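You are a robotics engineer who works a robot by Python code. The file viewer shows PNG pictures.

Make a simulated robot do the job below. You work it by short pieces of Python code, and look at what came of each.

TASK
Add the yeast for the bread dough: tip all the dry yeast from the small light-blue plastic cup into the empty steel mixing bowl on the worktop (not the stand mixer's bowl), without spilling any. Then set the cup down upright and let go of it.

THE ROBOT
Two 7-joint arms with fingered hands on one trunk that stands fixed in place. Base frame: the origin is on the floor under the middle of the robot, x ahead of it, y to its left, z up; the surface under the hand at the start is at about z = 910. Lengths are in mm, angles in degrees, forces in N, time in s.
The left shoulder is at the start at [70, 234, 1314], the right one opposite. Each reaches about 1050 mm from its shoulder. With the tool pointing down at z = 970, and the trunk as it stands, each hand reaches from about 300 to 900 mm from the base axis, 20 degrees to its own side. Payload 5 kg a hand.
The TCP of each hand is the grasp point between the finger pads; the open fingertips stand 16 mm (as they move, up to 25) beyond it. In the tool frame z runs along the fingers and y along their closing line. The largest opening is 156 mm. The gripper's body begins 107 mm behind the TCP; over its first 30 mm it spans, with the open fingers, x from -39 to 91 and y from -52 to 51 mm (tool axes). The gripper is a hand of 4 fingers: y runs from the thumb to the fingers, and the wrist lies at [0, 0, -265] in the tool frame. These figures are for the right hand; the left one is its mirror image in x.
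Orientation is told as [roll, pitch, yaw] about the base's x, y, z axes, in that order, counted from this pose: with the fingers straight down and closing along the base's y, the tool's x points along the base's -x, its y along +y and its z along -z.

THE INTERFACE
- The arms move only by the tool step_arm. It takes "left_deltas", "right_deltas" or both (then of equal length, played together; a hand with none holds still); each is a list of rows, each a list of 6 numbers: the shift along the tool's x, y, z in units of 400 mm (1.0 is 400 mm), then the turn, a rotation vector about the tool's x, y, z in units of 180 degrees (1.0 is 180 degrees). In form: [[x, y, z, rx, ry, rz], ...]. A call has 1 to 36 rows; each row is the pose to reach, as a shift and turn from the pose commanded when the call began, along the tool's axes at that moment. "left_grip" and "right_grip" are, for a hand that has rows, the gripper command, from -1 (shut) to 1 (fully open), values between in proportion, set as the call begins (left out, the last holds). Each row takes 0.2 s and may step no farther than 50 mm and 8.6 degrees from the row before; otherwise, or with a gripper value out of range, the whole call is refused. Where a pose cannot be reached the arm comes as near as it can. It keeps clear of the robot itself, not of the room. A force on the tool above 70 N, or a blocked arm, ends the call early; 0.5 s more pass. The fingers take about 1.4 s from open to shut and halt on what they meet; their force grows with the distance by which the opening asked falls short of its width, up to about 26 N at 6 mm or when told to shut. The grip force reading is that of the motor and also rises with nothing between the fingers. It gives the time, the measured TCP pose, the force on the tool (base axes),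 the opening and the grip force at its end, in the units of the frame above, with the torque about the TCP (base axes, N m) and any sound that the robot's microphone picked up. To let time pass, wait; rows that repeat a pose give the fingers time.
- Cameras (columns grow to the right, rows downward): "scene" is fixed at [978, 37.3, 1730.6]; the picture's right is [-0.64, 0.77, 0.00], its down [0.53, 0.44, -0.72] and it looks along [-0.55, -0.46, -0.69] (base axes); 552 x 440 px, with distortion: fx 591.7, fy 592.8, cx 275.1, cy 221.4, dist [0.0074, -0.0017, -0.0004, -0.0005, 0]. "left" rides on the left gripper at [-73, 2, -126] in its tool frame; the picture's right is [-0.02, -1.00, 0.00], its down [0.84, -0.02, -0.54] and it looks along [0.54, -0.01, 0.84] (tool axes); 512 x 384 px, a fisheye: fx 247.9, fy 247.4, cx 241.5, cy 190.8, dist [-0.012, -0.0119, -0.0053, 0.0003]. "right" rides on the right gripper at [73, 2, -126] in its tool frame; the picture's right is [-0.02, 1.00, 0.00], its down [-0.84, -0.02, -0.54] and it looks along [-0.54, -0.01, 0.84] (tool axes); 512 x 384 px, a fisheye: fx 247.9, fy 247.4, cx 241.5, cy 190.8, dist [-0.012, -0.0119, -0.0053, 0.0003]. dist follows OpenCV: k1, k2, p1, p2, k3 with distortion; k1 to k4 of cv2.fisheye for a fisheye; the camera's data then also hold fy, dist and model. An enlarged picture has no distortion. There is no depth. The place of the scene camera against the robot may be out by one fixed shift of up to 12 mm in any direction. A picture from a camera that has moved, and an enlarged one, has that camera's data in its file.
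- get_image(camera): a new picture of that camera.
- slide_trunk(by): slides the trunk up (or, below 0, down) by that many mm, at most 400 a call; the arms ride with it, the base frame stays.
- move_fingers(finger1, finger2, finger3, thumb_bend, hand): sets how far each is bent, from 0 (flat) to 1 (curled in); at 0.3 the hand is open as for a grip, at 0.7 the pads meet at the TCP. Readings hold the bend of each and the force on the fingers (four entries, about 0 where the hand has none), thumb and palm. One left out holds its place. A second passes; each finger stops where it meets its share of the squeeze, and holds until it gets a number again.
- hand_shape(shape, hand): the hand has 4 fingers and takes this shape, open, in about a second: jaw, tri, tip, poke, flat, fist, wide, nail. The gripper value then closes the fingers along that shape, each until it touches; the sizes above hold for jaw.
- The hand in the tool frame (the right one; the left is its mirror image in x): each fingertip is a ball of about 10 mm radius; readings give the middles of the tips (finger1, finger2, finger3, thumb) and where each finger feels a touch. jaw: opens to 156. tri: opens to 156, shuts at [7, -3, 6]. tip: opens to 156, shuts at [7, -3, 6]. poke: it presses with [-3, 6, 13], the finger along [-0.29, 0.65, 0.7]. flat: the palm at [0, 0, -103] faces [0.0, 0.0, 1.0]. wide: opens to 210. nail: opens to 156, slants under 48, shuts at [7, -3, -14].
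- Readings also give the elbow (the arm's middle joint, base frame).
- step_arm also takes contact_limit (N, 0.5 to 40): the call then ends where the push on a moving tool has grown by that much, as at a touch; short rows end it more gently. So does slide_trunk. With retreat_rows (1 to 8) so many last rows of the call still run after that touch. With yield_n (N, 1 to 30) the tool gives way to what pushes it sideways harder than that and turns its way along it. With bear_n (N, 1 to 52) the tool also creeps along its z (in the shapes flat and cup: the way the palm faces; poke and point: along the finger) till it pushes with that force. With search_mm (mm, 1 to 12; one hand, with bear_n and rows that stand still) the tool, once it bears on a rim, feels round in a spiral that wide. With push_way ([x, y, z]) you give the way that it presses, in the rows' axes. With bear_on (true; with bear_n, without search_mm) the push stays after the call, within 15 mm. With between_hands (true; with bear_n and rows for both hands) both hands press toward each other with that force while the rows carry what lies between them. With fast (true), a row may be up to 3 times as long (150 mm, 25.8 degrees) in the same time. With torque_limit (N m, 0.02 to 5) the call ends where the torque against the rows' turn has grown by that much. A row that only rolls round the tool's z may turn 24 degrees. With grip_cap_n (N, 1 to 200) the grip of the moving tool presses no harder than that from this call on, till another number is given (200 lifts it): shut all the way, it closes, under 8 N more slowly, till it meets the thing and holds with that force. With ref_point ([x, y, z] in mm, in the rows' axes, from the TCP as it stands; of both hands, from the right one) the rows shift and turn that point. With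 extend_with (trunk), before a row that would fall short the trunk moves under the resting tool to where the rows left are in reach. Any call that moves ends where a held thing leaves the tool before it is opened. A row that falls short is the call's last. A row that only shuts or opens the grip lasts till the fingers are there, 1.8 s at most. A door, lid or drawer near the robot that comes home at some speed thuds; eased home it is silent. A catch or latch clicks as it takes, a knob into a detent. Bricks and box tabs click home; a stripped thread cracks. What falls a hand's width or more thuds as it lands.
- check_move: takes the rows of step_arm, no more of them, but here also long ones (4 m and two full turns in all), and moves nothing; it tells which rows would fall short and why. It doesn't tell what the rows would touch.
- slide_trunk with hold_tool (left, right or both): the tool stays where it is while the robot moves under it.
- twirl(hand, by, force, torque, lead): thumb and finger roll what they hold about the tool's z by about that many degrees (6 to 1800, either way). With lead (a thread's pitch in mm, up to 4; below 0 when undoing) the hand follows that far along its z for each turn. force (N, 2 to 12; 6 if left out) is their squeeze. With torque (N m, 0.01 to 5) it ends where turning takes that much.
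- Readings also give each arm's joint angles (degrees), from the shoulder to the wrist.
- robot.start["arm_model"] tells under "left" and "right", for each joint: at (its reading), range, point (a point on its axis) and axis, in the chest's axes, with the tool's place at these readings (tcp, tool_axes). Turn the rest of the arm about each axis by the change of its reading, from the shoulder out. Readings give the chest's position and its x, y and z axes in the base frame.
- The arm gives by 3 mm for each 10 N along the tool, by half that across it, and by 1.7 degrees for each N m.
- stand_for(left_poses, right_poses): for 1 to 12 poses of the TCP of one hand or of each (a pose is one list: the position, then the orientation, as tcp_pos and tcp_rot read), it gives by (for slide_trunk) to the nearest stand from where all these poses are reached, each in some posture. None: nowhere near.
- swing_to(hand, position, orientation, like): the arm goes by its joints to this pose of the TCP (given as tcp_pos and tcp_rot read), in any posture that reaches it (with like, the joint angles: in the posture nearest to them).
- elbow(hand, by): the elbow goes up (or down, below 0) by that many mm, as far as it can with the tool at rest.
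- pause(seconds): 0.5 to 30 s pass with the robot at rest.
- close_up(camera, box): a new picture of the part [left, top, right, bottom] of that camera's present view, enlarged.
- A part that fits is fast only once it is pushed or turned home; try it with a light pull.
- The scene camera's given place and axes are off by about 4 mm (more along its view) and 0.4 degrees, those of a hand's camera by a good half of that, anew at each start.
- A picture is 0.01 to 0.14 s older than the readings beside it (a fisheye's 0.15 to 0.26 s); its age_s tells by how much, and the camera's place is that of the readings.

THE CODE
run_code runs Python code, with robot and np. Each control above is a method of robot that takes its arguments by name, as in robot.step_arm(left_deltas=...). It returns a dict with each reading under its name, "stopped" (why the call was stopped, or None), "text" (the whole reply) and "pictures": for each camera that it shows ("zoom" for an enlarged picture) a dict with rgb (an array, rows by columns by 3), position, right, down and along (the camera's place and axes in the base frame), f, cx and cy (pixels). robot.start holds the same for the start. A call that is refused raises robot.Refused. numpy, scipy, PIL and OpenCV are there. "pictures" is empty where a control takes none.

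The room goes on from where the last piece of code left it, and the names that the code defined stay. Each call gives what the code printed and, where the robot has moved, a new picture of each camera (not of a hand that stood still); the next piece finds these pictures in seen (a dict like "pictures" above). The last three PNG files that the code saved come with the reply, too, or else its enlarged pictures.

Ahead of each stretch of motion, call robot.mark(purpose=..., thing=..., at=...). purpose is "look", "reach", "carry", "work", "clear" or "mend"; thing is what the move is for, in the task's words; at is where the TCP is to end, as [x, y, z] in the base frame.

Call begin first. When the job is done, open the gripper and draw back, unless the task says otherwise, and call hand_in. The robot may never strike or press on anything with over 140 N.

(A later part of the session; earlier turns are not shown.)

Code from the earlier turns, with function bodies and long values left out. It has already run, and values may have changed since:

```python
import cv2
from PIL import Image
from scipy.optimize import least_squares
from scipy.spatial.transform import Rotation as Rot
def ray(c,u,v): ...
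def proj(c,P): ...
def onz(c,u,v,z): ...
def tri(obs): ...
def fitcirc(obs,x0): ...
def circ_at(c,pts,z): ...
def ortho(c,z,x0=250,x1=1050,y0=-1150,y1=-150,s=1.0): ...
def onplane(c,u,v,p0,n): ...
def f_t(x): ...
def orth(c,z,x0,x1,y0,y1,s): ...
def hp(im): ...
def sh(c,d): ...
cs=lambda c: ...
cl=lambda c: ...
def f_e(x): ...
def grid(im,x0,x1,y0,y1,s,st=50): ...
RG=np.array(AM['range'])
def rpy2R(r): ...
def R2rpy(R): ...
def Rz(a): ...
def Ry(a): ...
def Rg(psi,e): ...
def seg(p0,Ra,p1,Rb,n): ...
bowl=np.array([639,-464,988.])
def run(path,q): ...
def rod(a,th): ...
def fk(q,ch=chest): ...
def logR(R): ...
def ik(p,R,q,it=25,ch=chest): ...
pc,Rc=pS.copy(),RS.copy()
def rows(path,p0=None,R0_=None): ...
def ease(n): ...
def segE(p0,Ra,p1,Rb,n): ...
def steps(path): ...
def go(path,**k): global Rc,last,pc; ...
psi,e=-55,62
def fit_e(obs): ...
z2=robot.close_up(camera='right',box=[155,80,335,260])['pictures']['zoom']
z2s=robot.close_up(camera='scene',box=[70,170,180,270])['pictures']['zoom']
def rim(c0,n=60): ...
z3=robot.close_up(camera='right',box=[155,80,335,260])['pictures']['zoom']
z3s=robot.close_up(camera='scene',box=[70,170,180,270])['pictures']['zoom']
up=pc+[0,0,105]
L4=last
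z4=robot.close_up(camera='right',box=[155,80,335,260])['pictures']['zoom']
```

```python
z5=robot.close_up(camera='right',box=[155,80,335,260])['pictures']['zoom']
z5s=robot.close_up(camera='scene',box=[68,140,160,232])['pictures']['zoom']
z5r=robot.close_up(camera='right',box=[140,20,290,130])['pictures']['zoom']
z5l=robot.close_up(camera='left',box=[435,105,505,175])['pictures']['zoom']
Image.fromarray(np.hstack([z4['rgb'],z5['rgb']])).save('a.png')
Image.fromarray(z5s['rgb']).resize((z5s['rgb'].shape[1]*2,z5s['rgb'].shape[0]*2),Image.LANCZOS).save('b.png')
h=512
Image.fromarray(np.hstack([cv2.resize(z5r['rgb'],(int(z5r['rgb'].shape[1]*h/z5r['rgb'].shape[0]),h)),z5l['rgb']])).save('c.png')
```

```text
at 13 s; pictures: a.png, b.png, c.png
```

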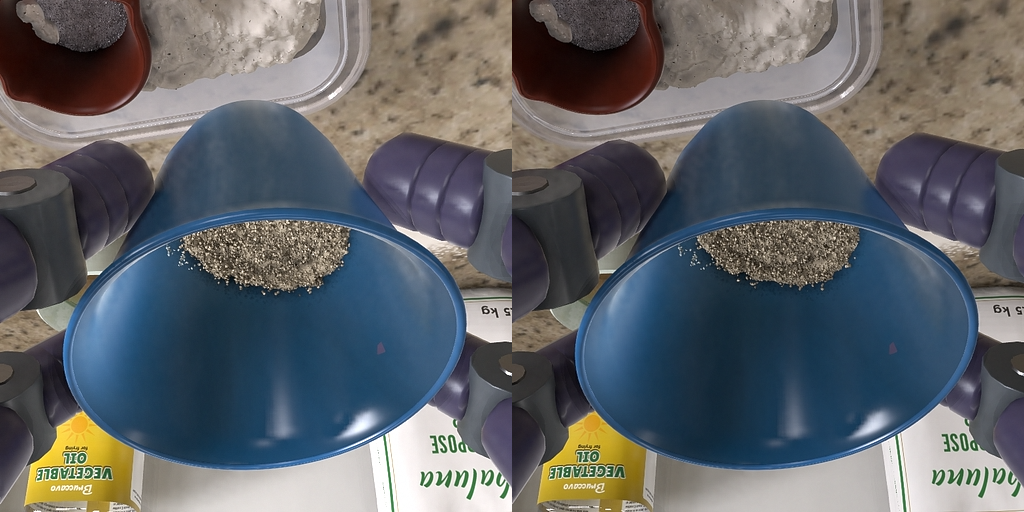

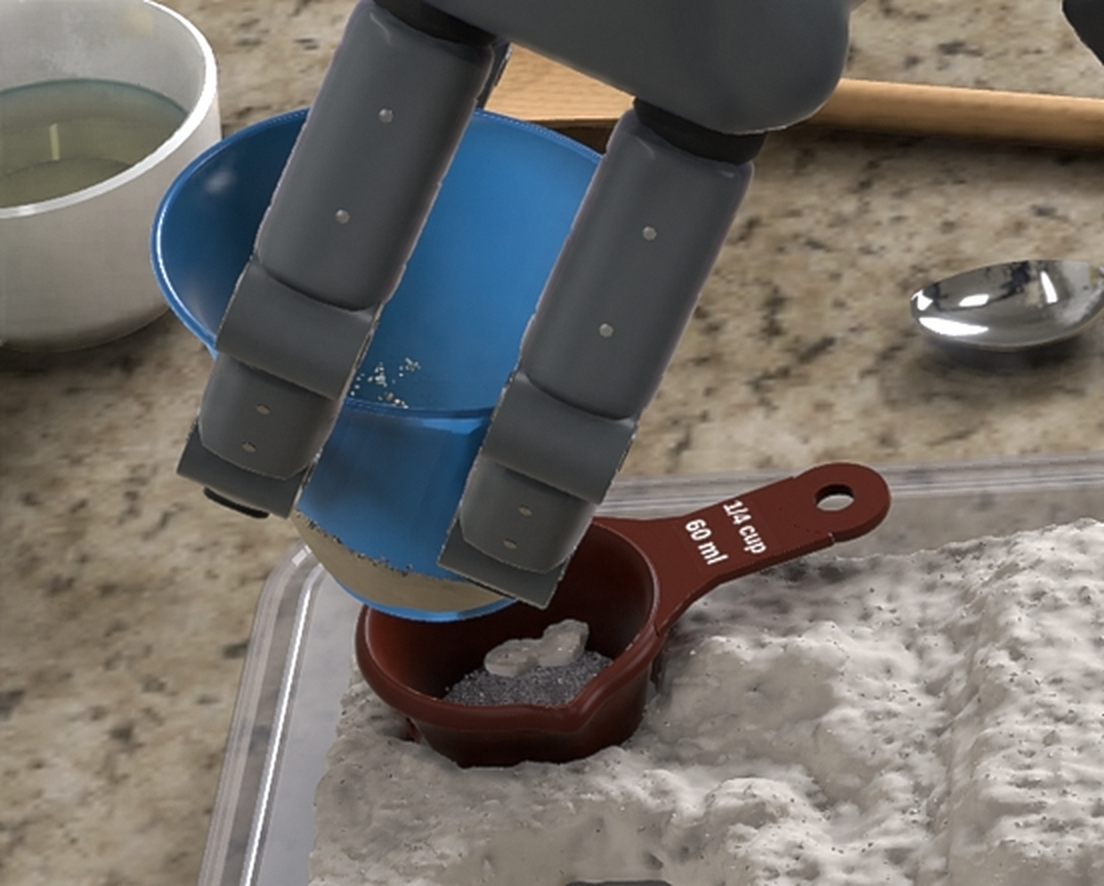

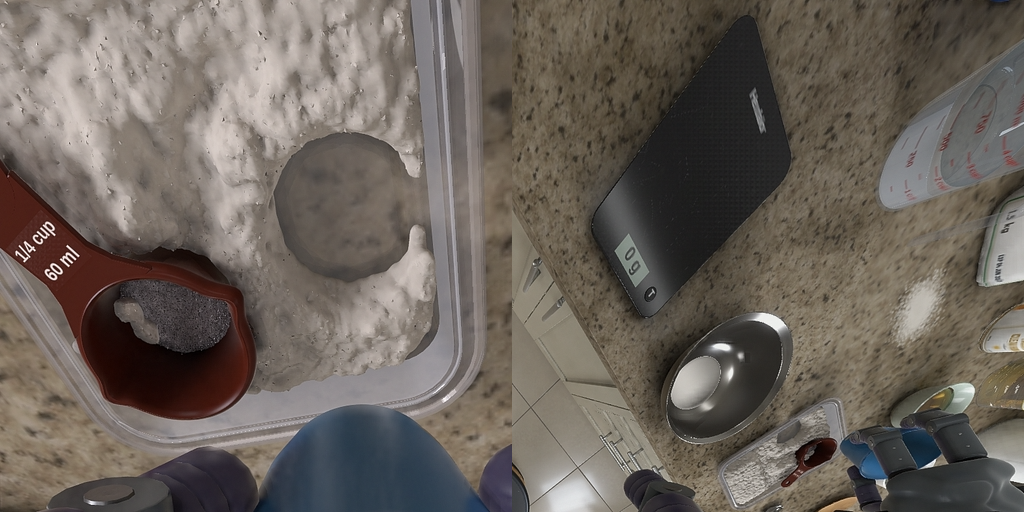

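```python
def rim_pts(z,guess):
    # snap guessed points to the outer edge of the blue rim
    return guess
p5=[(63,350),(80,295),(125,250),(190,219),(270,207),(350,219),(415,249),(455,290),(467,330),(452,377),(410,420),(345,455),(260,470),(180,461),(115,432),(76,392)]
p5s=[(75,120),(85,88),(115,65),(153,54),(245,56),(298,76),(88,155),(106,178),(200,208),(240,209)]
def fitpose(obs,x0,w=None):
    def f(x):
        Rr=Rot.from_rotvec([x[3],x[4],0]).as_matrix();n=Rr[:,2];res=[]
        for c,pts in obs:
            for u,v in pts:
                d=Rr.T@(onplane(c,u,v,x[:3],n)-x[:3]);a=np.arctan2(d[1],d[0])
                res.append(np.linalg.norm(d)-(44.4-2.4*np.cos(2*a)-1.6*np.sin(2*a)))
        return res
    s=least_squares(f,x0);Rr=Rot.from_rotvec([s.x[3],s.x[4],0]).as_matrix();return s.x[:3],Rr,s.fun.round(1)
pm,Rm=np.array(L4['right_tcp_pos']),rpy2R(L4['right_tcp_rot'])
for obs in ([(z5,p5)],[(z5,p5),(cs(z5s),p5s)]):
    c_,Rr,r_=fitpose(obs,[555,-690,1092,-0.2,-0.15]);print(c_.round(1),Rr[:,2].round(3),np.degrees(np.arccos(Rr[2,2])).round(1),r_,'tool',(Rm.T@(c_-pm)).round(1),(Rm.T@Rr[:,2]).round(3))
p2=[(57,333),(75,287),(120,252),(185,230),(255,222),(330,230),(395,255),(435,287),(447,318),(430,360),(385,396),(320,420),(240,427),(165,417),(105,393),(70,362)]
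c2,Rr2,r_=fitpose([(z2,p2)],[559,-697,986,0,0]);print('before',c2.round(1),Rr2[:,2].round(3),r_)
def draw(z,c_,Rr):
    im=z['rgb'].copy()
    for u,v in proj(z,c_+rim(np.zeros(3))@Rr.T):cv2.circle(im,(int(u),int(v)),1,(255,0,0),-1)
    a=np.linspace(0,2*np.pi,30)
    for u,v in proj(z,c_+np.c_[23*np.cos(a),23*np.sin(a),0*a-73]@Rr.T):cv2.circle(im,(int(u),int(v)),1,(0,255,0),-1)
    return cv2.resize(im,(int(im.shape[1]*512/im.shape[0]),512))
Image.fromarray(np.hstack([draw(z5,c_,Rr),draw(cs(z5s),c_,Rr),draw(z2,c2,Rr2)])).save('a.png')
print('footprint',circ_at(z5r,[(275,205),(295,155),(345,132),(395,150),(385,262),(340,282),(295,260)],912))
```

```text
[ 560.1 -694.2 1097.1] [-0.129  0.127  0.983] 10.4 [ 0.2 -0.  -0.1  0.1  0.2 -0.2 -0.3  0.   0.4  0.2 -0.5 -0.1  0.2  0.1
 -0.3 -0.1] tool [-10.5   4.4 -19.3] [-0.299 -0.033 -0.954]
[ 558.6 -693.2 1098.6] [-0.103  0.124  0.987] 9.3 [-1.2 -0.5  0.2  0.9  1.1  0.5  0.1  0.1  0.4  0.3 -0.2  0.1 -0.4 -1.9
 -2.9 -2.2  0.3  2.   2.7  2.   1.8  1.5 -0.5  1.1 -0.9 -1. ] tool [ -9.7   3.8 -21.5] [-0.316 -0.013 -0.949]
before [ 559.  -697.2  986.1] [-0.046 -0.008  0.999] [ 0.5 -0.1 -0.2 -0.2  0.1  0.1 -0.2  0.1  0.2 -0.2 -0.3  0.3  0.1 -0.1
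 -0.3 -0. ]
footprint (array([ 558.4, -699. ,   24.4]), array([-0.3, -0.5, -0.1,  1. , -1.3,  0.9,  0.5]))
at 13 s; pictures: a.png
```

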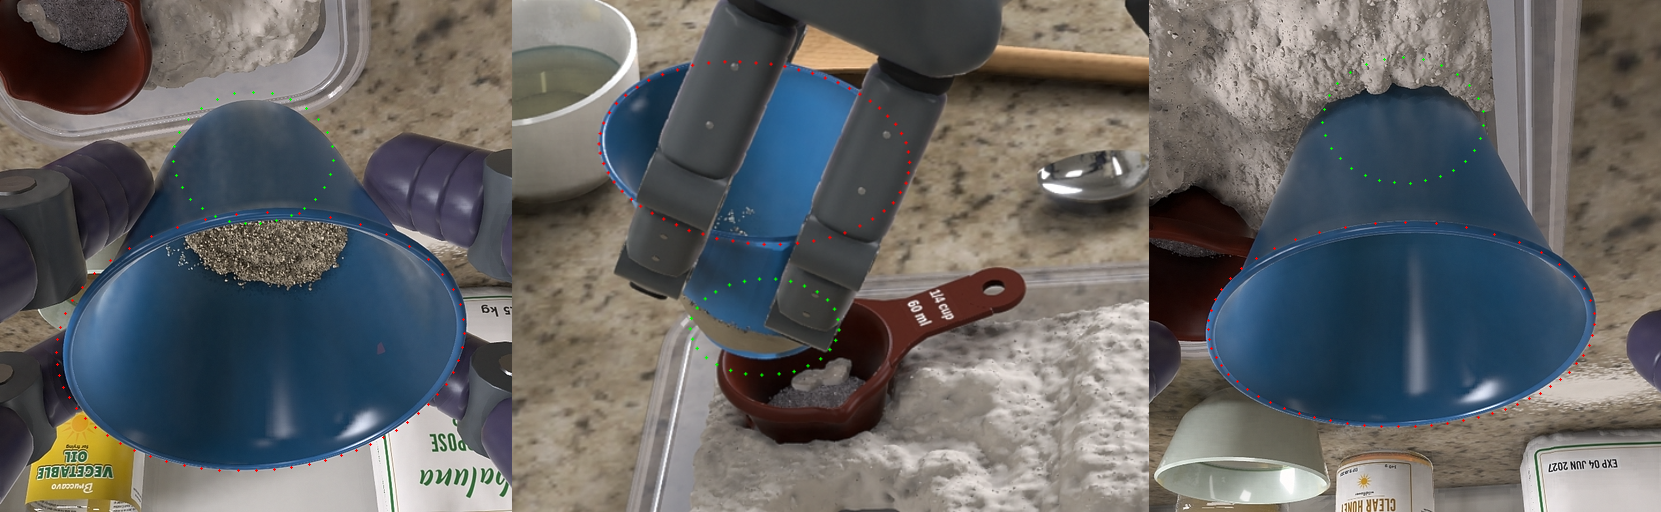

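```python
zw=robot.close_up(camera='scene',box=[60,0,260,200])['pictures']['zoom']
qn=np.array(L4['right_joint angles']);pp,RR,pts,ax=fk(qn,np.array(L4['chest position']))
print(pp,pm,pts.round())
def fend(pts,ax):return pts[4]+ax[4]*((pts[5]-pts[4])@ax[4])
im=zw['rgb'].copy();c=cs(zw)
for P,r_,col in [(pts[5],62,(255,0,0)),(fend(pts,ax),55,(0,255,0))]:
    u,v=proj(c,P)[0];rr=r_*c['f']/((P-c['position'])@c['along']);cv2.circle(im,(int(u),int(v)),int(rr),col,1)
for x in (-62,-35):
  for y in (-28,28):
    for z in (-200,-138):
        u,v=proj(c,pm+Rm@[x,y,z])[0];cv2.circle(im,(int(u),int(v)),2,(255,255,0),-1)
Image.fromarray(im).resize((886,886),Image.LANCZOS).save('a.png')
```

```text
[ 555.45867922 -694.52582843 1075.29511468] [ 556.3 -696.5 1075.1] [[  69. -156. 1315.]
 [  69. -233. 1315.]
 [  58. -336. 1334.]
 [  66. -581. 1375.]
 [ 197. -627. 1366.]
 [ 485. -593. 1309.]
 [ 499. -614. 1261.]]
at 13 s; pictures: a.png
```

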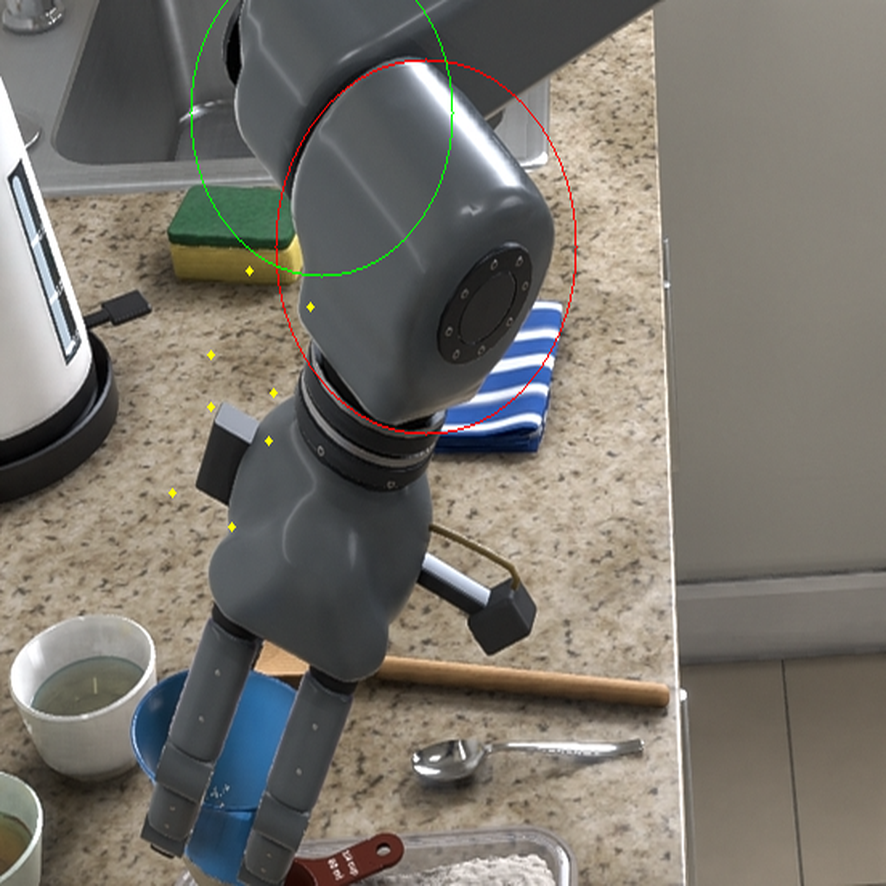

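```python
cT=np.array([-0.31,0,-0.95]);cT/=np.linalg.norm(cT);rimT=np.array([-10,4,-20.])
def boxpts(x0,x1,y0,y1,z0,z1,st=10):
    g=lambda a,b:np.linspace(a,b,max(2,int(abs(b-a)/st)+1))
    return np.array([[x,y,z] for x in g(x0,x1) for y in g(y0,y1) for z in g(z0,z1)])
HP=np.vstack([boxpts(-35,35,-72,72,-100,-5),boxpts(-33,33,-55,55,-5,16),boxpts(-42,42,-56,56,-165,-91),boxpts(-58,-35,-15,15,-170,-130),boxpts(40,100,-15,15,-160,-115),boxpts(-36,36,-36,36,-210,-165)])
e1=np.cross([0,1,0],cT);e1/=np.linalg.norm(e1);e2=np.cross(cT,e1)
CP=np.array([rimT-cT*h+(47-h*0.33)*(np.cos(a)*e1+np.sin(a)*e2) for h in np.linspace(0,74,8) for a in np.linspace(0,6.28,24)])
uT=np.array([0.68,-0.733]);vT=np.array([0.733,0.68]);trayc=np.array([506,-702.])
def dist(P):
    r_=np.linalg.norm(P[:,:2]-bowl[:2],axis=1)
    db=np.hypot(np.maximum(np.abs(r_-91)-5,0),np.maximum(P[:,2]-988,0))
    d=P[:,:2]-trayc;dt=np.sqrt(np.maximum(abs(d@uT)-105,0)**2+np.maximum(abs(d@vT)-78,0)**2+np.maximum(P[:,2]-950,0)**2)
    return np.minimum(np.minimum(db,dt),P[:,2]-910)
def clear(p,R,q):
    _,_,pts,ax=fk(q);fe=fend(pts,ax)
    return dist(p+HP@R.T).min(),dist(p+CP@R.T).min(),dist(pts[5][None])[0]-62,dist(np.array([fe+(pts[4]-fe)*t for t in (0,.2,.4)])).min()-55
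def pourframe(phi):
    # R_up: hand orientation with the cup upright at the grasp heading
    Rup=Rg(psi,np.degrees(np.arccos(-cT[0])))
    ph=psi+phi;lipT=rimT+Rup.T@(Rz(ph)@[46,0,0]);return Rup,ph,lipT
def pourR(th,dy,phi):
    Rup,ph,lipT=pourframe(phi);return Rz(ph+dy)@Ry(th)@Rz(-ph)@Rup
def plan(phi,dy,thmax=125):
    Rup,ph,lipT=pourframe(phi)
    d=Rz(ph+dy)@[1,0,0];lb=bowl-22*d
    def pose(th):
        z=np.interp(th,[55,90,105,125,135],[1045,1018,1022,1048,1062])
        R=pourR(th,dy,phi);return np.r_[lb[:2],z]-R@lipT,R
    pA,RA=pose(60)
    A=segE(pc,Rc,pA,RA,13)
    B=[pose(th) for th in np.arange(65,thmax+1,5)]
    return A,B,pose
for phi,dy in [(-20,-30),(-20,-45),(-30,-25),(-30,-40),(-35,-30)]:
    A,B,pose=plan(phi,dy);Q,E=run(A+B,qn)
    C=np.array([clear(p,R,q) for (p,R),q in zip(A+B,Q)])
    print(phi,dy,round(E,3),Q[12].round(),Q[-1].round(),'len',np.linalg.norm(np.diff(np.vstack([qn,Q]),axis=0),axis=1).sum().round(),'clear',C.min(0).round(),C.argmin(0),'end',C[-1].round(),'wrist',fk(Q[-1])[2][5].round(),steps(A))
    print('  ',robot.check_move(right_deltas=rows(A+B))['text'].split('\n')[0])
```

```text
-20 -30 0.0 [ 29.  72. -27.  79. -64.  76. 170.] [ 17.  45.  -6.  51. -27.  96. 149.] len 139.0 clear [ 14.  31.   7. -49.] [25  5 25 25] end [ 14.  85.   7. -49.] wrist [ 546. -685. 1019.] (np.float64(31.6), np.float64(7.5))
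   every row is in reach
-20 -45 0.055 [ 131.   83. -147.   88.  -43.   51.  172.] [  97.   77. -147.   82.   50.   83.  105.] len 347.0 clear [ 14.  31.   7. -21.] [25  5 25 25] end [ 14.  85.   7. -21.] wrist [ 492. -653. 1019.] (np.float64(31.6), np.float64(8.2))
   every row is in reach
-30 -25 0.0 [ 27.  80. -32.  85. -57.  63. 163.] [  7.  58. -19.  65.  -2.  82. 128.] len 149.0 clear [ 11.  30.   1. -50.] [25  5 25 25] end [ 11.  85.   1. -50.] wrist [ 516. -668. 1013.] (np.float64(31.6), np.float64(7.3))
   every row is in reach
-30 -40 0.045 [ 131.   87. -145.   92.  -50.   45.  172.] [  99.   81. -147.   90.   55.   76.   90.] len 351.0 clear [11. 30.  1. -4.] [25  5 25 25] end [11. 85.  1. -4.] wrist [ 467. -629. 1013.] (np.float64(31.5), np.float64(7.8))
   every row is in reach
-35 -30 0.0 [ 28.  87. -39.  91. -54.  50. 165.] [ 14.  79. -52.  84.  36.  72.  97.] len 194.0 clear [  6.  30.  -3. -29.] [25  5 25 25] end [  6.  85.  -3. -29.] wrist [ 478. -638. 1009.] (np.float64(31.6), np.float64(7.4))
   every row is in reach
at 13 s; pictures: scene
```

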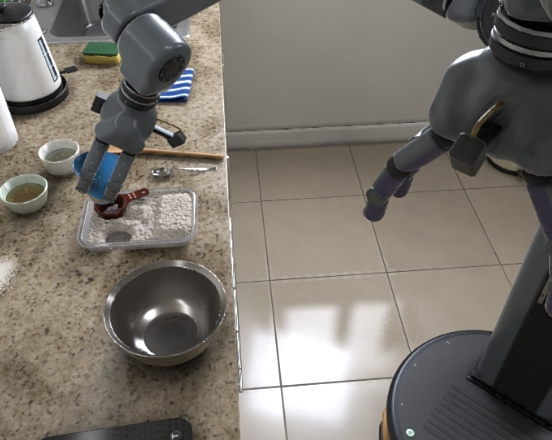

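```python
def plan2(phi,dy,fA=0.6,thA=60,thmax=122):
    Rup,ph,lipT=pourframe(phi)
    d=Rz(ph+dy)@[1,0,0];lb=bowl-18*d
    def pose(th):
        z=np.interp(th,[55,88,103,122,135],[1050,1024,1030,1056,1075])
        y=dy*np.interp(th,[thA,100],[fA,1])
        R=pourR(th,y,phi);return np.r_[lb[:2],z]-R@lipT,R
    pA,RA=pose(thA)
    return segE(pc,Rc,pA,RA,13),[pose(th) for th in np.linspace(thA,thmax,13)[1:]],pose
out=[]
for phi in (0,-15,-30,-45,-60,-75):
  for dy in range(30,-121,-15):
    for fA in (0,0.4,0.8):
        A,B,pose=plan2(phi,dy,fA);Q,E=run(A+B,qn)
        if E>0.003: continue
        C=np.array([clear(p,R,q) for (p,R),q in zip(B,Q[13:])])
        mg=np.minimum(Q-RG[:,0],RG[:,1]-Q).min()
        out.append((C.min().round(),phi,dy,fA,mg.round(),np.linalg.norm(np.diff(np.vstack([qn,Q]),axis=0),axis=1).sum().round(),abs(np.diff(Q,axis=0)).max().round(),Q[12].round(),Q[-1].round(),C.min(0).round(),fk(Q[-1])[2][5].round()))
out.sort(key=lambda r:-r[0])
for o in out[:40]:print(*o)
```

```text
34.0 0 -90 0 0.0 407.0 31.0 [ 82.  53. -87.  39. -61. 115. 137.] [ 16.  93. -59. 102.  58.  59. 109.] [34. 44. 35. 54.] [ 435. -602. 1046.]
34.0 0 -105 0 0.0 475.0 39.0 [ 83.  52. -89.  38. -60. 115. 136.] [ 36.  96. -77. 115.  81.  53.  85.] [34. 45. 62. 86.] [ 406. -544. 1046.]
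34.0 0 -120 0 0.0 570.0 77.0 [ 84.  51. -92.  36. -59. 115. 135.] [ 51.  95. -89. 123. 105.  54.  61.] [ 34.  46.  74. 108.] [ 393. -481. 1046.]
30.0 -15 -90 0.4 0.0 387.0 40.0 [ 51.  76. -53.  75. -56.  74. 172.] [  64.   96. -103.  117.   87.   51.   64.] [30. 44. 70. 92.] [ 401. -523. 1042.]
25.0 -30 -60 0.4 10.0 283.0 24.0 [ 28.  77. -30.  81. -60.  68. 162.] [ 30.  94. -73. 109.  72.  57.  68.] [25. 44. 40. 65.] [ 417. -563. 1034.]
25.0 -30 -75 0.4 5.0 380.0 44.0 [ 27.  80. -31.  84. -58.  61. 167.] [  63.   95. -102.  119.   94.   54.   44.] [25. 44. 62. 92.] [ 399. -502. 1034.]
22.0 -30 -45 0.8 0.0 229.0 15.0 [ 32.  86. -41.  90. -55.  52. 172.] [ 22.  89. -63.  96.  49.  64.  90.] [25. 44. 22. 24.] [ 450. -617. 1034.]
12.0 -45 -45 0 27.0 279.0 20.0 [ 31.  78. -35.  79. -52.  69. 137.] [ 29.  92. -72. 111.  78.  59.  48.] [12. 44. 41. 60.] [ 413. -545. 1022.]
12.0 -45 -45 0.4 20.0 274.0 20.0 [ 30.  88. -43.  91. -48.  47. 150.] [ 50.  92. -93. 111.  77.  58.  48.] [12. 44. 41. 60.] [ 413. -545. 1022.]
12.0 -45 -45 0.8 0.0 365.0 27.0 [  5.  98. -23. 100. -53.  28. 172.] [  95.   93. -136.  111.   75.   56.   49.] [12. 44. 41. 60.] [ 413. -545. 1022.]
12.0 -45 -60 0 20.0 360.0 39.0 [ 31.  77. -35.  78. -53.  70. 136.] [ 45.  92. -85. 119.  99.  60.  25.] [12. 44. 50. 85.] [ 400. -484. 1022.]
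12.0 -45 -75 0 18.0 427.0 88.0 [ 31.  77. -34.  77. -53.  70. 136.] [ 35.  89. -72. 123. 117.  68.   5.] [ 12.  44.  50. 103.] [ 403. -421. 1022.]
11.0 -45 -30 0 27.0 217.0 16.0 [ 30.  79. -36.  80. -51.  68. 136.] [ 12.  88. -54.  99.  55.  64.  70.] [12. 44. 11. 36.] [ 442. -601. 1022.]
11.0 -45 -30 0.4 25.0 211.0 14.0 [ 30.  86. -42.  88. -47.  53. 145.] [ 26.  89. -68.  99.  56.  64.  70.] [12. 44. 11. 36.] [ 442. -601. 1022.]
11.0 -45 -30 0.8 14.0 226.0 15.0 [ 32.  91. -46.  95. -49.  40. 157.] [ 39.  89. -81.  99.  56.  64.  70.] [12. 44. 11. 36.] [ 442. -601. 1022.]
7.0 -30 -60 0 17.0 218.0 13.0 [ 39.  62. -27.  65. -71.  95. 143.] [-14.  25.  21.  94. -38.  46. 137.] [25. 44. 40.  7.] [ 417. -563. 1034.]
7.0 -30 -120 0 0.0 458.0 43.0 [ 41.  62. -27.  62. -72.  97. 141.] [-14.  36.  -7. 106. -81. -53. 172.] [25. 46. 62.  7.] [ 442. -321. 1034.]
6.0 -15 -120 0 0.0 486.0 35.0 [ 55.  53. -33.  48. -84. 114. 141.] [ -6. -17.  29. 109. -74.  20. 142.] [30. 46. 70.  6.] [ 403. -396. 1042.]
2.0 -45 -105 0 0.0 565.0 90.0 [ 31.  77. -35.  76. -53.  71. 135.] [ 26.  70. -65. 105. -54. -88. 172.] [12. 45. 50.  2.] [ 456. -309. 1022.]
2.0 -45 -120 0 0.0 477.0 68.0 [ 31.  78. -35.  76. -52.  71. 134.] [  62.   63. -104.  101.  -34. -109.  172.] [12. 46. 50.  2.] [ 502. -267. 1022.]
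1.0 -60 -15 0 27.0 224.0 14.0 [ 35.  91. -53.  93. -37.  42. 125.] [ 37.  88. -81. 100.  61.  66.  51.] [ 1. 44.  1. 27.] [ 438. -585. 1007.]
1.0 -60 -15 0.4 27.0 231.0 15.0 [ 37.  93. -55.  97. -39.  36. 131.] [ 44.  88. -88. 100.  62.  66.  51.] [ 1. 44.  1. 27.] [ 438. -585. 1007.]
1.0 -60 -15 0.8 23.0 244.0 18.0 [ 37.  95. -56. 100. -43.  30. 139.] [ 52.  88. -96. 100.  62.  66.  51.] [ 1. 44.  1. 27.] [ 438. -585. 1007.]
1.0 -60 -30 0 26.0 280.0 20.0 [ 35.  91. -52.  92. -37.  43. 125.] [ 51.  90. -95. 111.  81.  62.  30.] [ 1. 44. 35. 51.] [ 414. -529. 1007.]
1.0 -60 -30 0.4 23.0 303.0 24.0 [ 37.  94. -55.  99. -43.  30. 139.] [  76.   90. -119.  111.   81.   62.   30.] [ 1. 44. 35. 51.] [ 414. -529. 1007.]
1.0 -60 -30 0.8 0.0 378.0 35.0 [ 35.  95. -52. 102. -62.  23. 166.] [ 104.   91. -147.  111.   81.   62.   30.] [ 1. 44. 35. 51.] [ 414. -529. 1007.]
1.0 -60 -45 0 20.0 362.0 44.0 [ 35.  90. -52.  91. -38.  44. 125.] [  70.   89. -111.  118.  101.   65.    8.] [ 1. 44. 35. 73.] [ 405. -469. 1007.]
0.0 -15 -90 0 0.0 339.0 21.0 [ 53.  53. -32.  50. -83. 114. 143.] [ -7.   6.  33.  99. -67.  47. 161.] [30. 44. 70.  0.] [ 401. -523. 1042.]
-0.0 -15 -105 0 0.0 408.0 25.0 [ 54.  53. -32.  49. -84. 114. 142.] [ -6.  -8.  34. 105. -77.  36. 158.] [30. 45. 70. -0.] [ 394. -459. 1042.]
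0.0 -75 -15 0 9.0 332.0 26.0 [ 44.  96. -67. 103. -34.  21. 117.] [  92.   86. -138.  110.   86.   69.   13.] [ 0. 44. 17. 37.] [ 419. -516.  989.]
0.0 -75 -15 0.4 0.0 378.0 32.0 [ 43.  97. -65. 104. -44.  16. 131.] [ 101.   86. -147.  110.   86.   70.   12.] [ 0. 44. 17. 37.] [ 419. -516.  989.]
-1.0 -30 -75 0 8.0 261.0 15.0 [ 40.  62. -27.  64. -71.  96. 143.] [-13.  10.  26. 102. -53.  35. 137.] [25. 44. 62. -1.] [ 399. -502. 1034.]
-2.0 -15 -75 0.4 0.0 222.0 14.0 [ 35.  64. -23.  71. -72.  88. 171.] [-10.  24.  25.  90. -47.  54. 158.] [30. 44. 38. -2.] [ 424. -583. 1042.]
-3.0 -60 -90 0 0.0 429.0 70.0 [ 35.  90. -52.  90. -36.  45. 123.] [  84.   64. -134.  104.  -34. -106.  172.] [ 1. 44. 35. -3.] [ 470. -302. 1007.]
-4.0 0 -75 0.4 0.0 286.0 28.0 [ 46.  53. -23.  57. -85. 109. 172.] [  3.  81. -37.  85.  30.  68. 133.] [34. 44. 34. -4.] [ 478. -650. 1046.]
-4.0 -30 -90 0 1.0 353.0 31.0 [ 40.  61. -27.  63. -72.  96. 142.] [ -7.  -9.  30. 106. -70.  29. 135.] [25. 44. 62. -4.] [ 397. -439. 1034.]
-5.0 0 -75 0 0.0 351.0 22.0 [ 80.  53. -84.  41. -63. 115. 138.] [ -1.  80. -32.  85.  27.  67. 134.] [34. 44. 34. -5.] [ 478. -650. 1046.]
-9.0 -15 -75 0 0.0 279.0 15.0 [ 53.  53. -31.  51. -83. 113. 143.] [ -3.  15.  33.  89. -62.  62. 164.] [30. 44. 38. -9.] [ 424. -583. 1042.]
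-9.0 -75 0 0 26.0 271.0 21.0 [ 45.  96. -68. 103. -34.  21. 117.] [  66.   86. -112.  100.   67.   71.   33.] [ 0. 44. -9. 15.] [ 440. -572.  989.]
-9.0 -75 0 0.4 26.0 271.0 21.0 [ 45.  96. -68. 103. -34.  21. 117.] [  66.   86. -112.  100.   67.   71.   33.] [ 0. 44. -9. 15.] [ 440. -572.  989.]
at 13 s; pictures: none, as the robot has not moved
```

```python
PHI,DY,FA=-28,-58,0.35
A,B,pose=plan2(PHI,DY,FA);Q,E=run(A+B,qn)
C=np.array([clear(p,R,q) for (p,R),q in zip(A+B,Q)])
print(E,Q[12].round(),Q[-1].round(),C[:13].min(0).round(),C[13:].min(0).round())
ck=robot.check_move(right_deltas=rows(A+B))['text'];print(ck)
if 'every row is in reach' in ck and C[:13].min()>20:
    robot.mark(purpose='carry',thing='small light-blue plastic cup',at=A[-1][0].round().tolist())
    go(A)
    V6=last['pictures'];L6=last
    z6=robot.close_up(camera='right',box=[155,80,335,260])['pictures']['zoom']
    z6s=robot.close_up(camera='scene',box=[50,170,280,390])['pictures']['zoom']
```

```text
0.0003014055933162842 [ 30.  72. -27.  77. -63.  76. 160.] [-17.  36.  16.  93. -24.  46. 132.] [ 47.  34. 216. 189.] [27. 44. 32. 11.]
every row is in reach
right fingertips at the last pose, as now bent (base frame): [[652.0, -472.0, 1143.0], [672.0, -486.0, 1107.0], [644.0, -421.0, 1076.0], [628.0, -419.0, 1117.0]]
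steps 13 (np.float64(30.9), np.float64(7.2))
clock: 16.5
right_tcp_pos: [655.8, -410.3, 1076.2]
right_tcp_rot: [29.6, 35.0, -70.5]
right_force: [0.2, 0.2, -0.4]
right_torque: [-0.02, 0.0, -0.02]
right_width: 50.8
right_grasp_force: 8.2
right_shape: jaw
right_bend: [0.58, 0.55, 0.55, 0.59]
right_finger forces: [4.6, 5.8, 5.7, 0.0, 4.6, 0.0]
right_fingertips: [[22.7, 34.1, 5.7], [-22.8, 39.1, 5.5], [-21.7, -39.4, 6.4], [22.4, -30.4, 4.7]]
right_touch: [[16.4, 28.0, 5.6], [-20.0, 33.6, 3.2], [-21.0, -32.3, 2.8], [16.8, -23.5, 5.3]]
right_joint angles: [29.5, 72.0, -26.3, 77.3, -63.8, 76.0, 160.5]
right_elbow: [155.5, -563.3, 1225.3]
right joints allow a turn about the tool's z of: [10.0, -330.0]
trunk travel left (down, up): [-700.0, 240.0]
chest position: [-0.6, 0.1, 1315.0]
chest axes: [[1.0, 0.0, -0.0003], [0.0, 1.0, 0.0003], [0.0003, -0.0003, 1.0]]
cmd [ 657.9 -410.  1075.7] [ 29.7  34.9 -70.3]
at 17 s; pictures: scene, right, 051_zoom.png, 052_zoom.png
```

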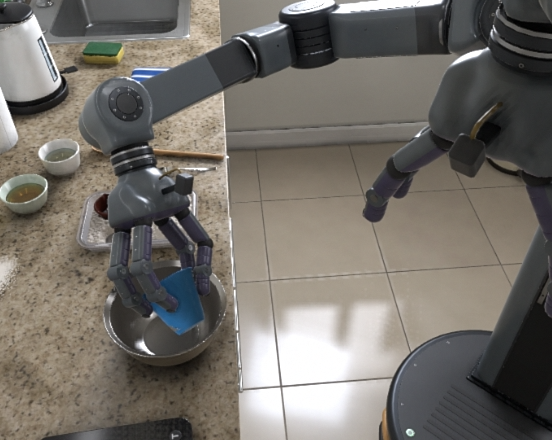

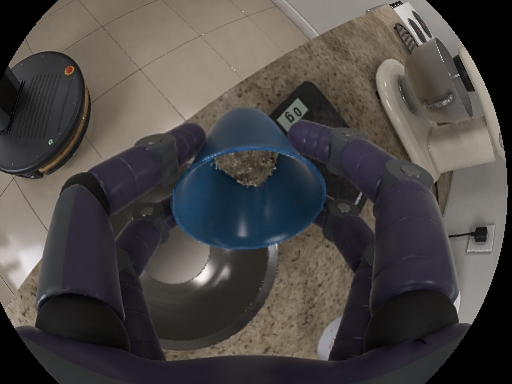

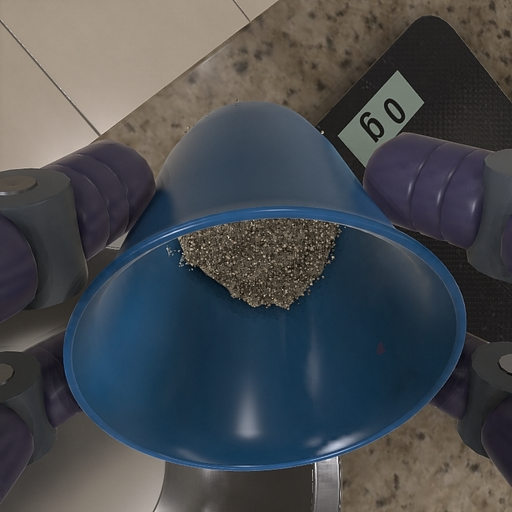

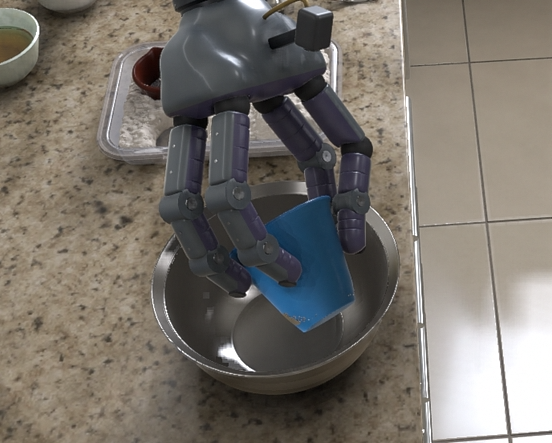

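```python
q6=np.array(L6['right_joint angles']);pm,Rm=np.array(L6['right_tcp_pos']),rpy2R(L6['right_tcp_rot'])
Rup,ph,lipT=pourframe(PHI);print('lip',pm+Rm@lipT)
im=V6['right']['rgb'].copy();a=np.linspace(0,6.28,60)
for r_,z in ((96,988),(45,912)):
    for u,v in proj(V6['right'],np.c_[bowl[0]+r_*np.cos(a),bowl[1]+r_*np.sin(a),0*a+z]):cv2.circle(im,(int(round(u)),int(round(v))),1,(255,0,0),-1)
L=pm+Rm@lipT
for u,v in proj(V6['right'],[L,[L[0],L[1],912]]):cv2.circle(im,(int(u),int(v)),2,(0,255,0),-1)
Image.fromarray(im).resize((1024,768),Image.LANCZOS).save('a.png')
def mkB(dy,t0,t1,zs=(1050,1026,1034,1066,1085),thmax=122,n=14):
    d=Rz(ph+DY)@[1,0,0];lb=bowl-18*d
    def pose(th):
        z=np.interp(th,[55,88,103,122,135],zs)
        s=np.clip((th-t0)/(t1-t0),0,1);y=DY*FA+(dy-DY*FA)*s
        R=pourR(th,y,PHI);return np.r_[lb[:2],z]-R@lipT,R
    return [pose(th) for th in np.linspace(60,thmax,n+1)[1:]],pose
for dy in (-50,-58,-70):
  for t0,t1 in ((60,90),(60,100),(60,122),(80,122)):
    B,pose=mkB(dy,t0,t1);Q,E=run(B,q6)
    C=np.array([clear(p,R,q) for (p,R),q in zip(B,Q)])
    print(dy,t0,t1,round(E,3),Q[-1].round(),np.minimum(Q-RG[:,0],RG[:,1]-Q).min().round(),np.linalg.norm(np.diff(np.vstack([q6,Q]),axis=0),axis=1).sum().round(),C.min(0).round(),C.argmin(0),fk(Q[-1])[2][3].round())
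```

```text
lip [ 650.79278917 -452.94352204 1046.46882002]
Traceback (most recent call last):
  File "code25", line 4, in <module>
    im=V6['right']['rgb'].copy();a=np.linspace(0,6.28,60)
       ~~^^^^^^^^^
KeyError: 'right'
at 17 s; pictures: none, as the robot has not moved
```

```python
V6=dict(seen);cam=V6['right'] if 'right' in V6 else list(robot.get_image(camera='right')['pictures'].values())[0]
im=cam['rgb'].copy();a=np.linspace(0,6.28,60)
for r_,z in ((96,988),(45,912)):
    for u,v in proj(cam,np.c_[bowl[0]+r_*np.cos(a),bowl[1]+r_*np.sin(a),0*a+z]):cv2.circle(im,(int(round(u)),int(round(v))),1,(255,0,0),-1)
L=pm+Rm@lipT
for u,v in proj(cam,[L,[L[0],L[1],912]]):cv2.circle(im,(int(u),int(v)),2,(0,255,0),-1)
Image.fromarray(im).resize((1024,768),Image.LANCZOS).save('a.png')
def mkB(dy,t0,t1,zs=(1050,1026,1034,1066,1085),thmax=122,n=14):
    d=Rz(ph+DY)@[1,0,0];lb=bowl-18*d
    def pose(th):
        z=np.interp(th,[55,88,103,122,135],zs)
        s=np.clip((th-t0)/(t1-t0),0,1);y=DY*FA+(dy-DY*FA)*s
        R=pourR(th,y,PHI);return np.r_[lb[:2],z]-R@lipT,R
    return [pose(th) for th in np.linspace(60,thmax,n+1)[1:]],pose
for dy in (-50,-58,-70):
  for t0,t1 in ((60,90),(60,100),(60,122),(80,122)):
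    B,pose=mkB(dy,t0,t1);Q,E=run(B,q6)
    C=np.array([clear(p,R,q) for (p,R),q in zip(B,Q)])
    print(dy,t0,t1,round(E,3),Q[-1].round(),np.minimum(Q-RG[:,0],RG[:,1]-Q).min().round(),np.linalg.norm(np.diff(np.vstack([q6,Q]),axis=0),axis=1).sum().round(),C.min(0).round(),C.argmin(0),fk(Q[-1])[2][3].round())
```

```text
-50 60 90 0.0 [-13.  41.  14.  87. -23.  55. 136.] 12.0 130.0 [ 36.  44.  34. -13.] [13  0 13 13] [  42. -471. 1055.]
-50 60 100 0.0 [-14.  42.  13.  87. -21.  54. 135.] 12.0 117.0 [ 36.  44.  34. -12.] [13  0 13 13] [  40. -475. 1059.]
-50 60 122 0.0 [-14.  42.  13.  87. -21.  54. 135.] 13.0 96.0 [ 36.  44.  34. -12.] [13  0 13 13] [  40. -476. 1059.]
-50 80 122 0.0 [-13.  41.  14.  87. -22.  55. 135.] 15.0 96.0 [ 36.  44.  34. -13.] [13  0 13 13] [  41. -473. 1056.]
-58 60 90 0.0 [-15.  32.  19.  93. -31.  48. 137.] 11.0 152.0 [37. 44. 41. 10.] [13  0 13 13] [  26. -432. 1026.]
-58 60 100 0.0 [-16.  35.  17.  93. -27.  46. 135.] 12.0 135.0 [37. 44. 41. 13.] [13  0 13 13] [  21. -444. 1035.]
-58 60 122 0.0 [-17.  37.  16.  94. -24.  45. 133.] 13.0 110.0 [37. 44. 41. 10.] [13  0 13 11] [  18. -451. 1042.]
-58 80 122 0.0 [-17.  36.  17.  94. -25.  46. 134.] 15.0 110.0 [37. 44. 41.  4.] [13  0 13 11] [  19. -449. 1039.]
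-70 60 90 0.0 [-11.  13.  28.  99. -55.  43. 146.] 1.0 201.0 [34. 44. 69.  7.] [ 6  0 13 13] [  35. -331.  977.]
-70 60 100 0.0 [-17.  22.  21. 101. -39.  36. 136.] 11.0 167.0 [36. 44. 69. 15.] [ 6  0 13 13] [   8. -379.  999.]
-70 60 122 0.0 [-19.  27.  19. 102. -30.  33. 130.] 12.0 133.0 [37. 44. 69. 21.] [13  0 13 13] [  -2. -403. 1013.]
-70 80 122 0.0 [-19.  27.  19. 102. -30.  33. 130.] 15.0 130.0 [37. 44. 66. 21.] [13  0 12 10] [  -2. -402. 1013.]
at 17 s; pictures: a.png
```

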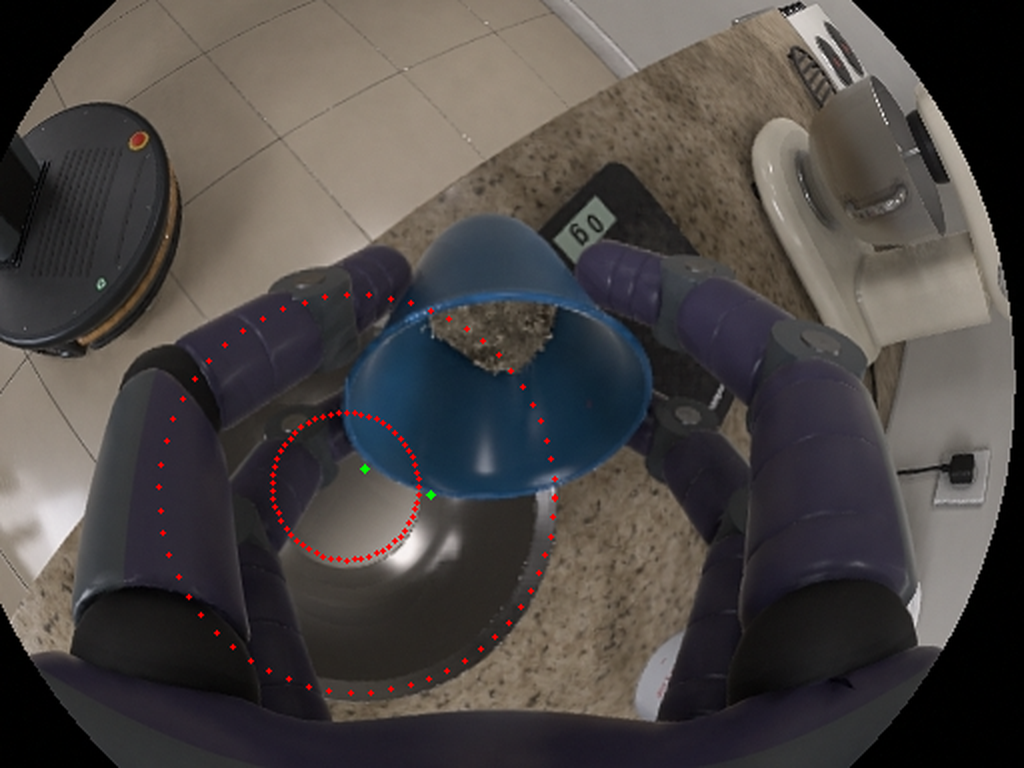

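```python
_,pose=mkB(-70,60,122)
ths=[62,65.5,69.5,73.5,77.5,81,84,87,89.5,92,94.5,97,99,101,103,105,107,109,111,112]
B=[pose(t) for t in ths]
ck=robot.check_move(right_deltas=rows(B))['text'];print(ck)
if 'every row is in reach' in ck:
    robot.mark(purpose='work',thing='dry yeast into the steel mixing bowl',at=pose(122)[0].round().tolist())
    go(B);L7=last
    z7=robot.close_up(camera='right',box=[130,80,360,310])['pictures']['zoom']
    z7s=robot.close_up(camera='scene',box=[70,170,300,390])['pictures']['zoom']
```

```text
every row is in reach
right fingertips at the last pose, as now bent (base frame): [[663.0, -463.0, 1137.0], [677.0, -483.0, 1100.0], [648.0, -418.0, 1066.0], [639.0, -411.0, 1109.0]]
steps 20 (np.float64(4.1), np.float64(5.1))
clock: 21.9
right_tcp_pos: [650.4, -444.7, 1102.1]
right_tcp_rot: [103.4, 63.4, -51.4]
right_force: [0.1, 0.0, -0.1]
right_torque: [-0.03, 0.01, 0.02]
right_width: 49.2
right_grasp_force: 8.3
right_shape: jaw
right_bend: [0.58, 0.55, 0.55, 0.59]
right_finger forces: [4.6, 6.1, 6.1, 0.0, 6.0, 0.0]
right_fingertips: [[22.3, 32.7, 6.3], [-22.8, 39.1, 5.5], [-21.7, -39.4, 6.4], [21.5, -30.4, 5.6]]
right_touch: [[17.0, 28.8, 4.8], [-20.4, 33.4, 3.7], [-20.4, -31.8, 2.9], [17.0, -24.2, 5.2]]
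right_joint angles: [-24.7, 44.2, 16.1, 100.3, -22.4, 32.9, 133.2]
right_elbow: [-2.7, -485.3, 1076.2]
right joints allow a turn about the tool's z of: [90.0, -330.0]
trunk travel left (down, up): [-700.0, 240.0]
chest position: [0.8, -1.3, 1314.8]
chest axes: [[1.0, 0.0, -0.0001], [0.0, 1.0, 0.0003], [0.0001, -0.0003, 1.0]]
cmd [ 652.4 -446.9 1101.1] [103.2  63.4 -51.5]
at 22 s; pictures: scene, right, 056_zoom.png, 057_zoom.png
```

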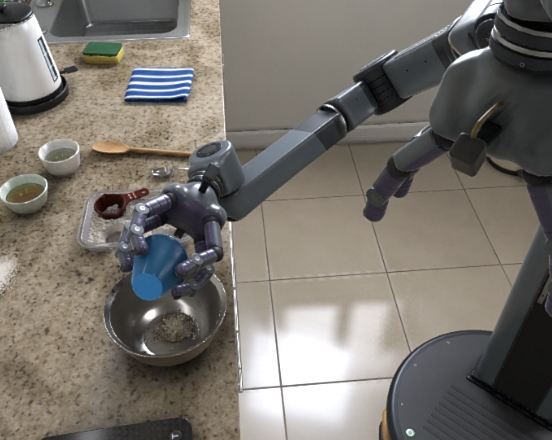

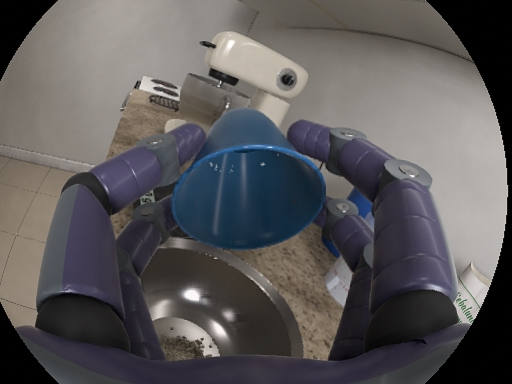

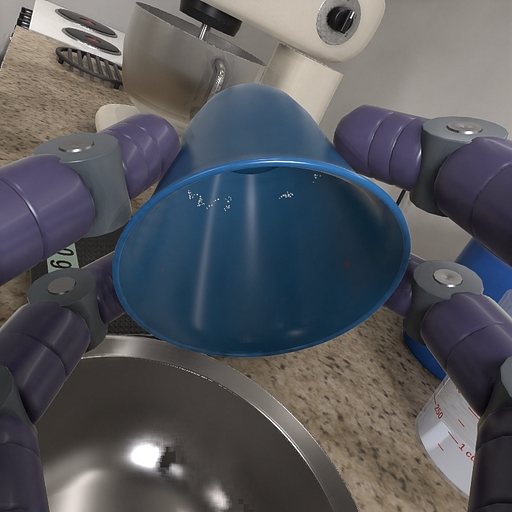

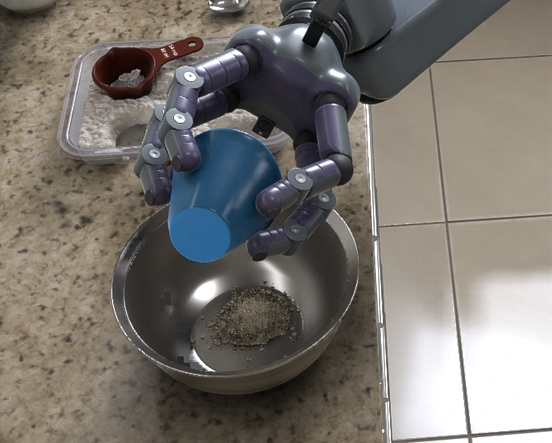

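```python
z8=robot.close_up(camera='right',box=[195,130,295,205])['pictures']['zoom']
im=z8['rgb'].astype(float);im=np.clip((im/255)**0.7*255*1.2,0,255).astype(np.uint8)
Image.fromarray(im).resize((1024,int(1024*im.shape[0]/im.shape[1])),Image.LANCZOS).save('a.png')
z8s=robot.close_up(camera='scene',box=[90,255,250,385])['pictures']['zoom']
Image.fromarray(z8s['rgb']).resize((1104,int(1104*z8s['rgb'].shape[0]/z8s['rgb'].shape[1])),Image.LANCZOS).save('b.png')
```

```text
at 22 s; pictures: a.png, b.png
```

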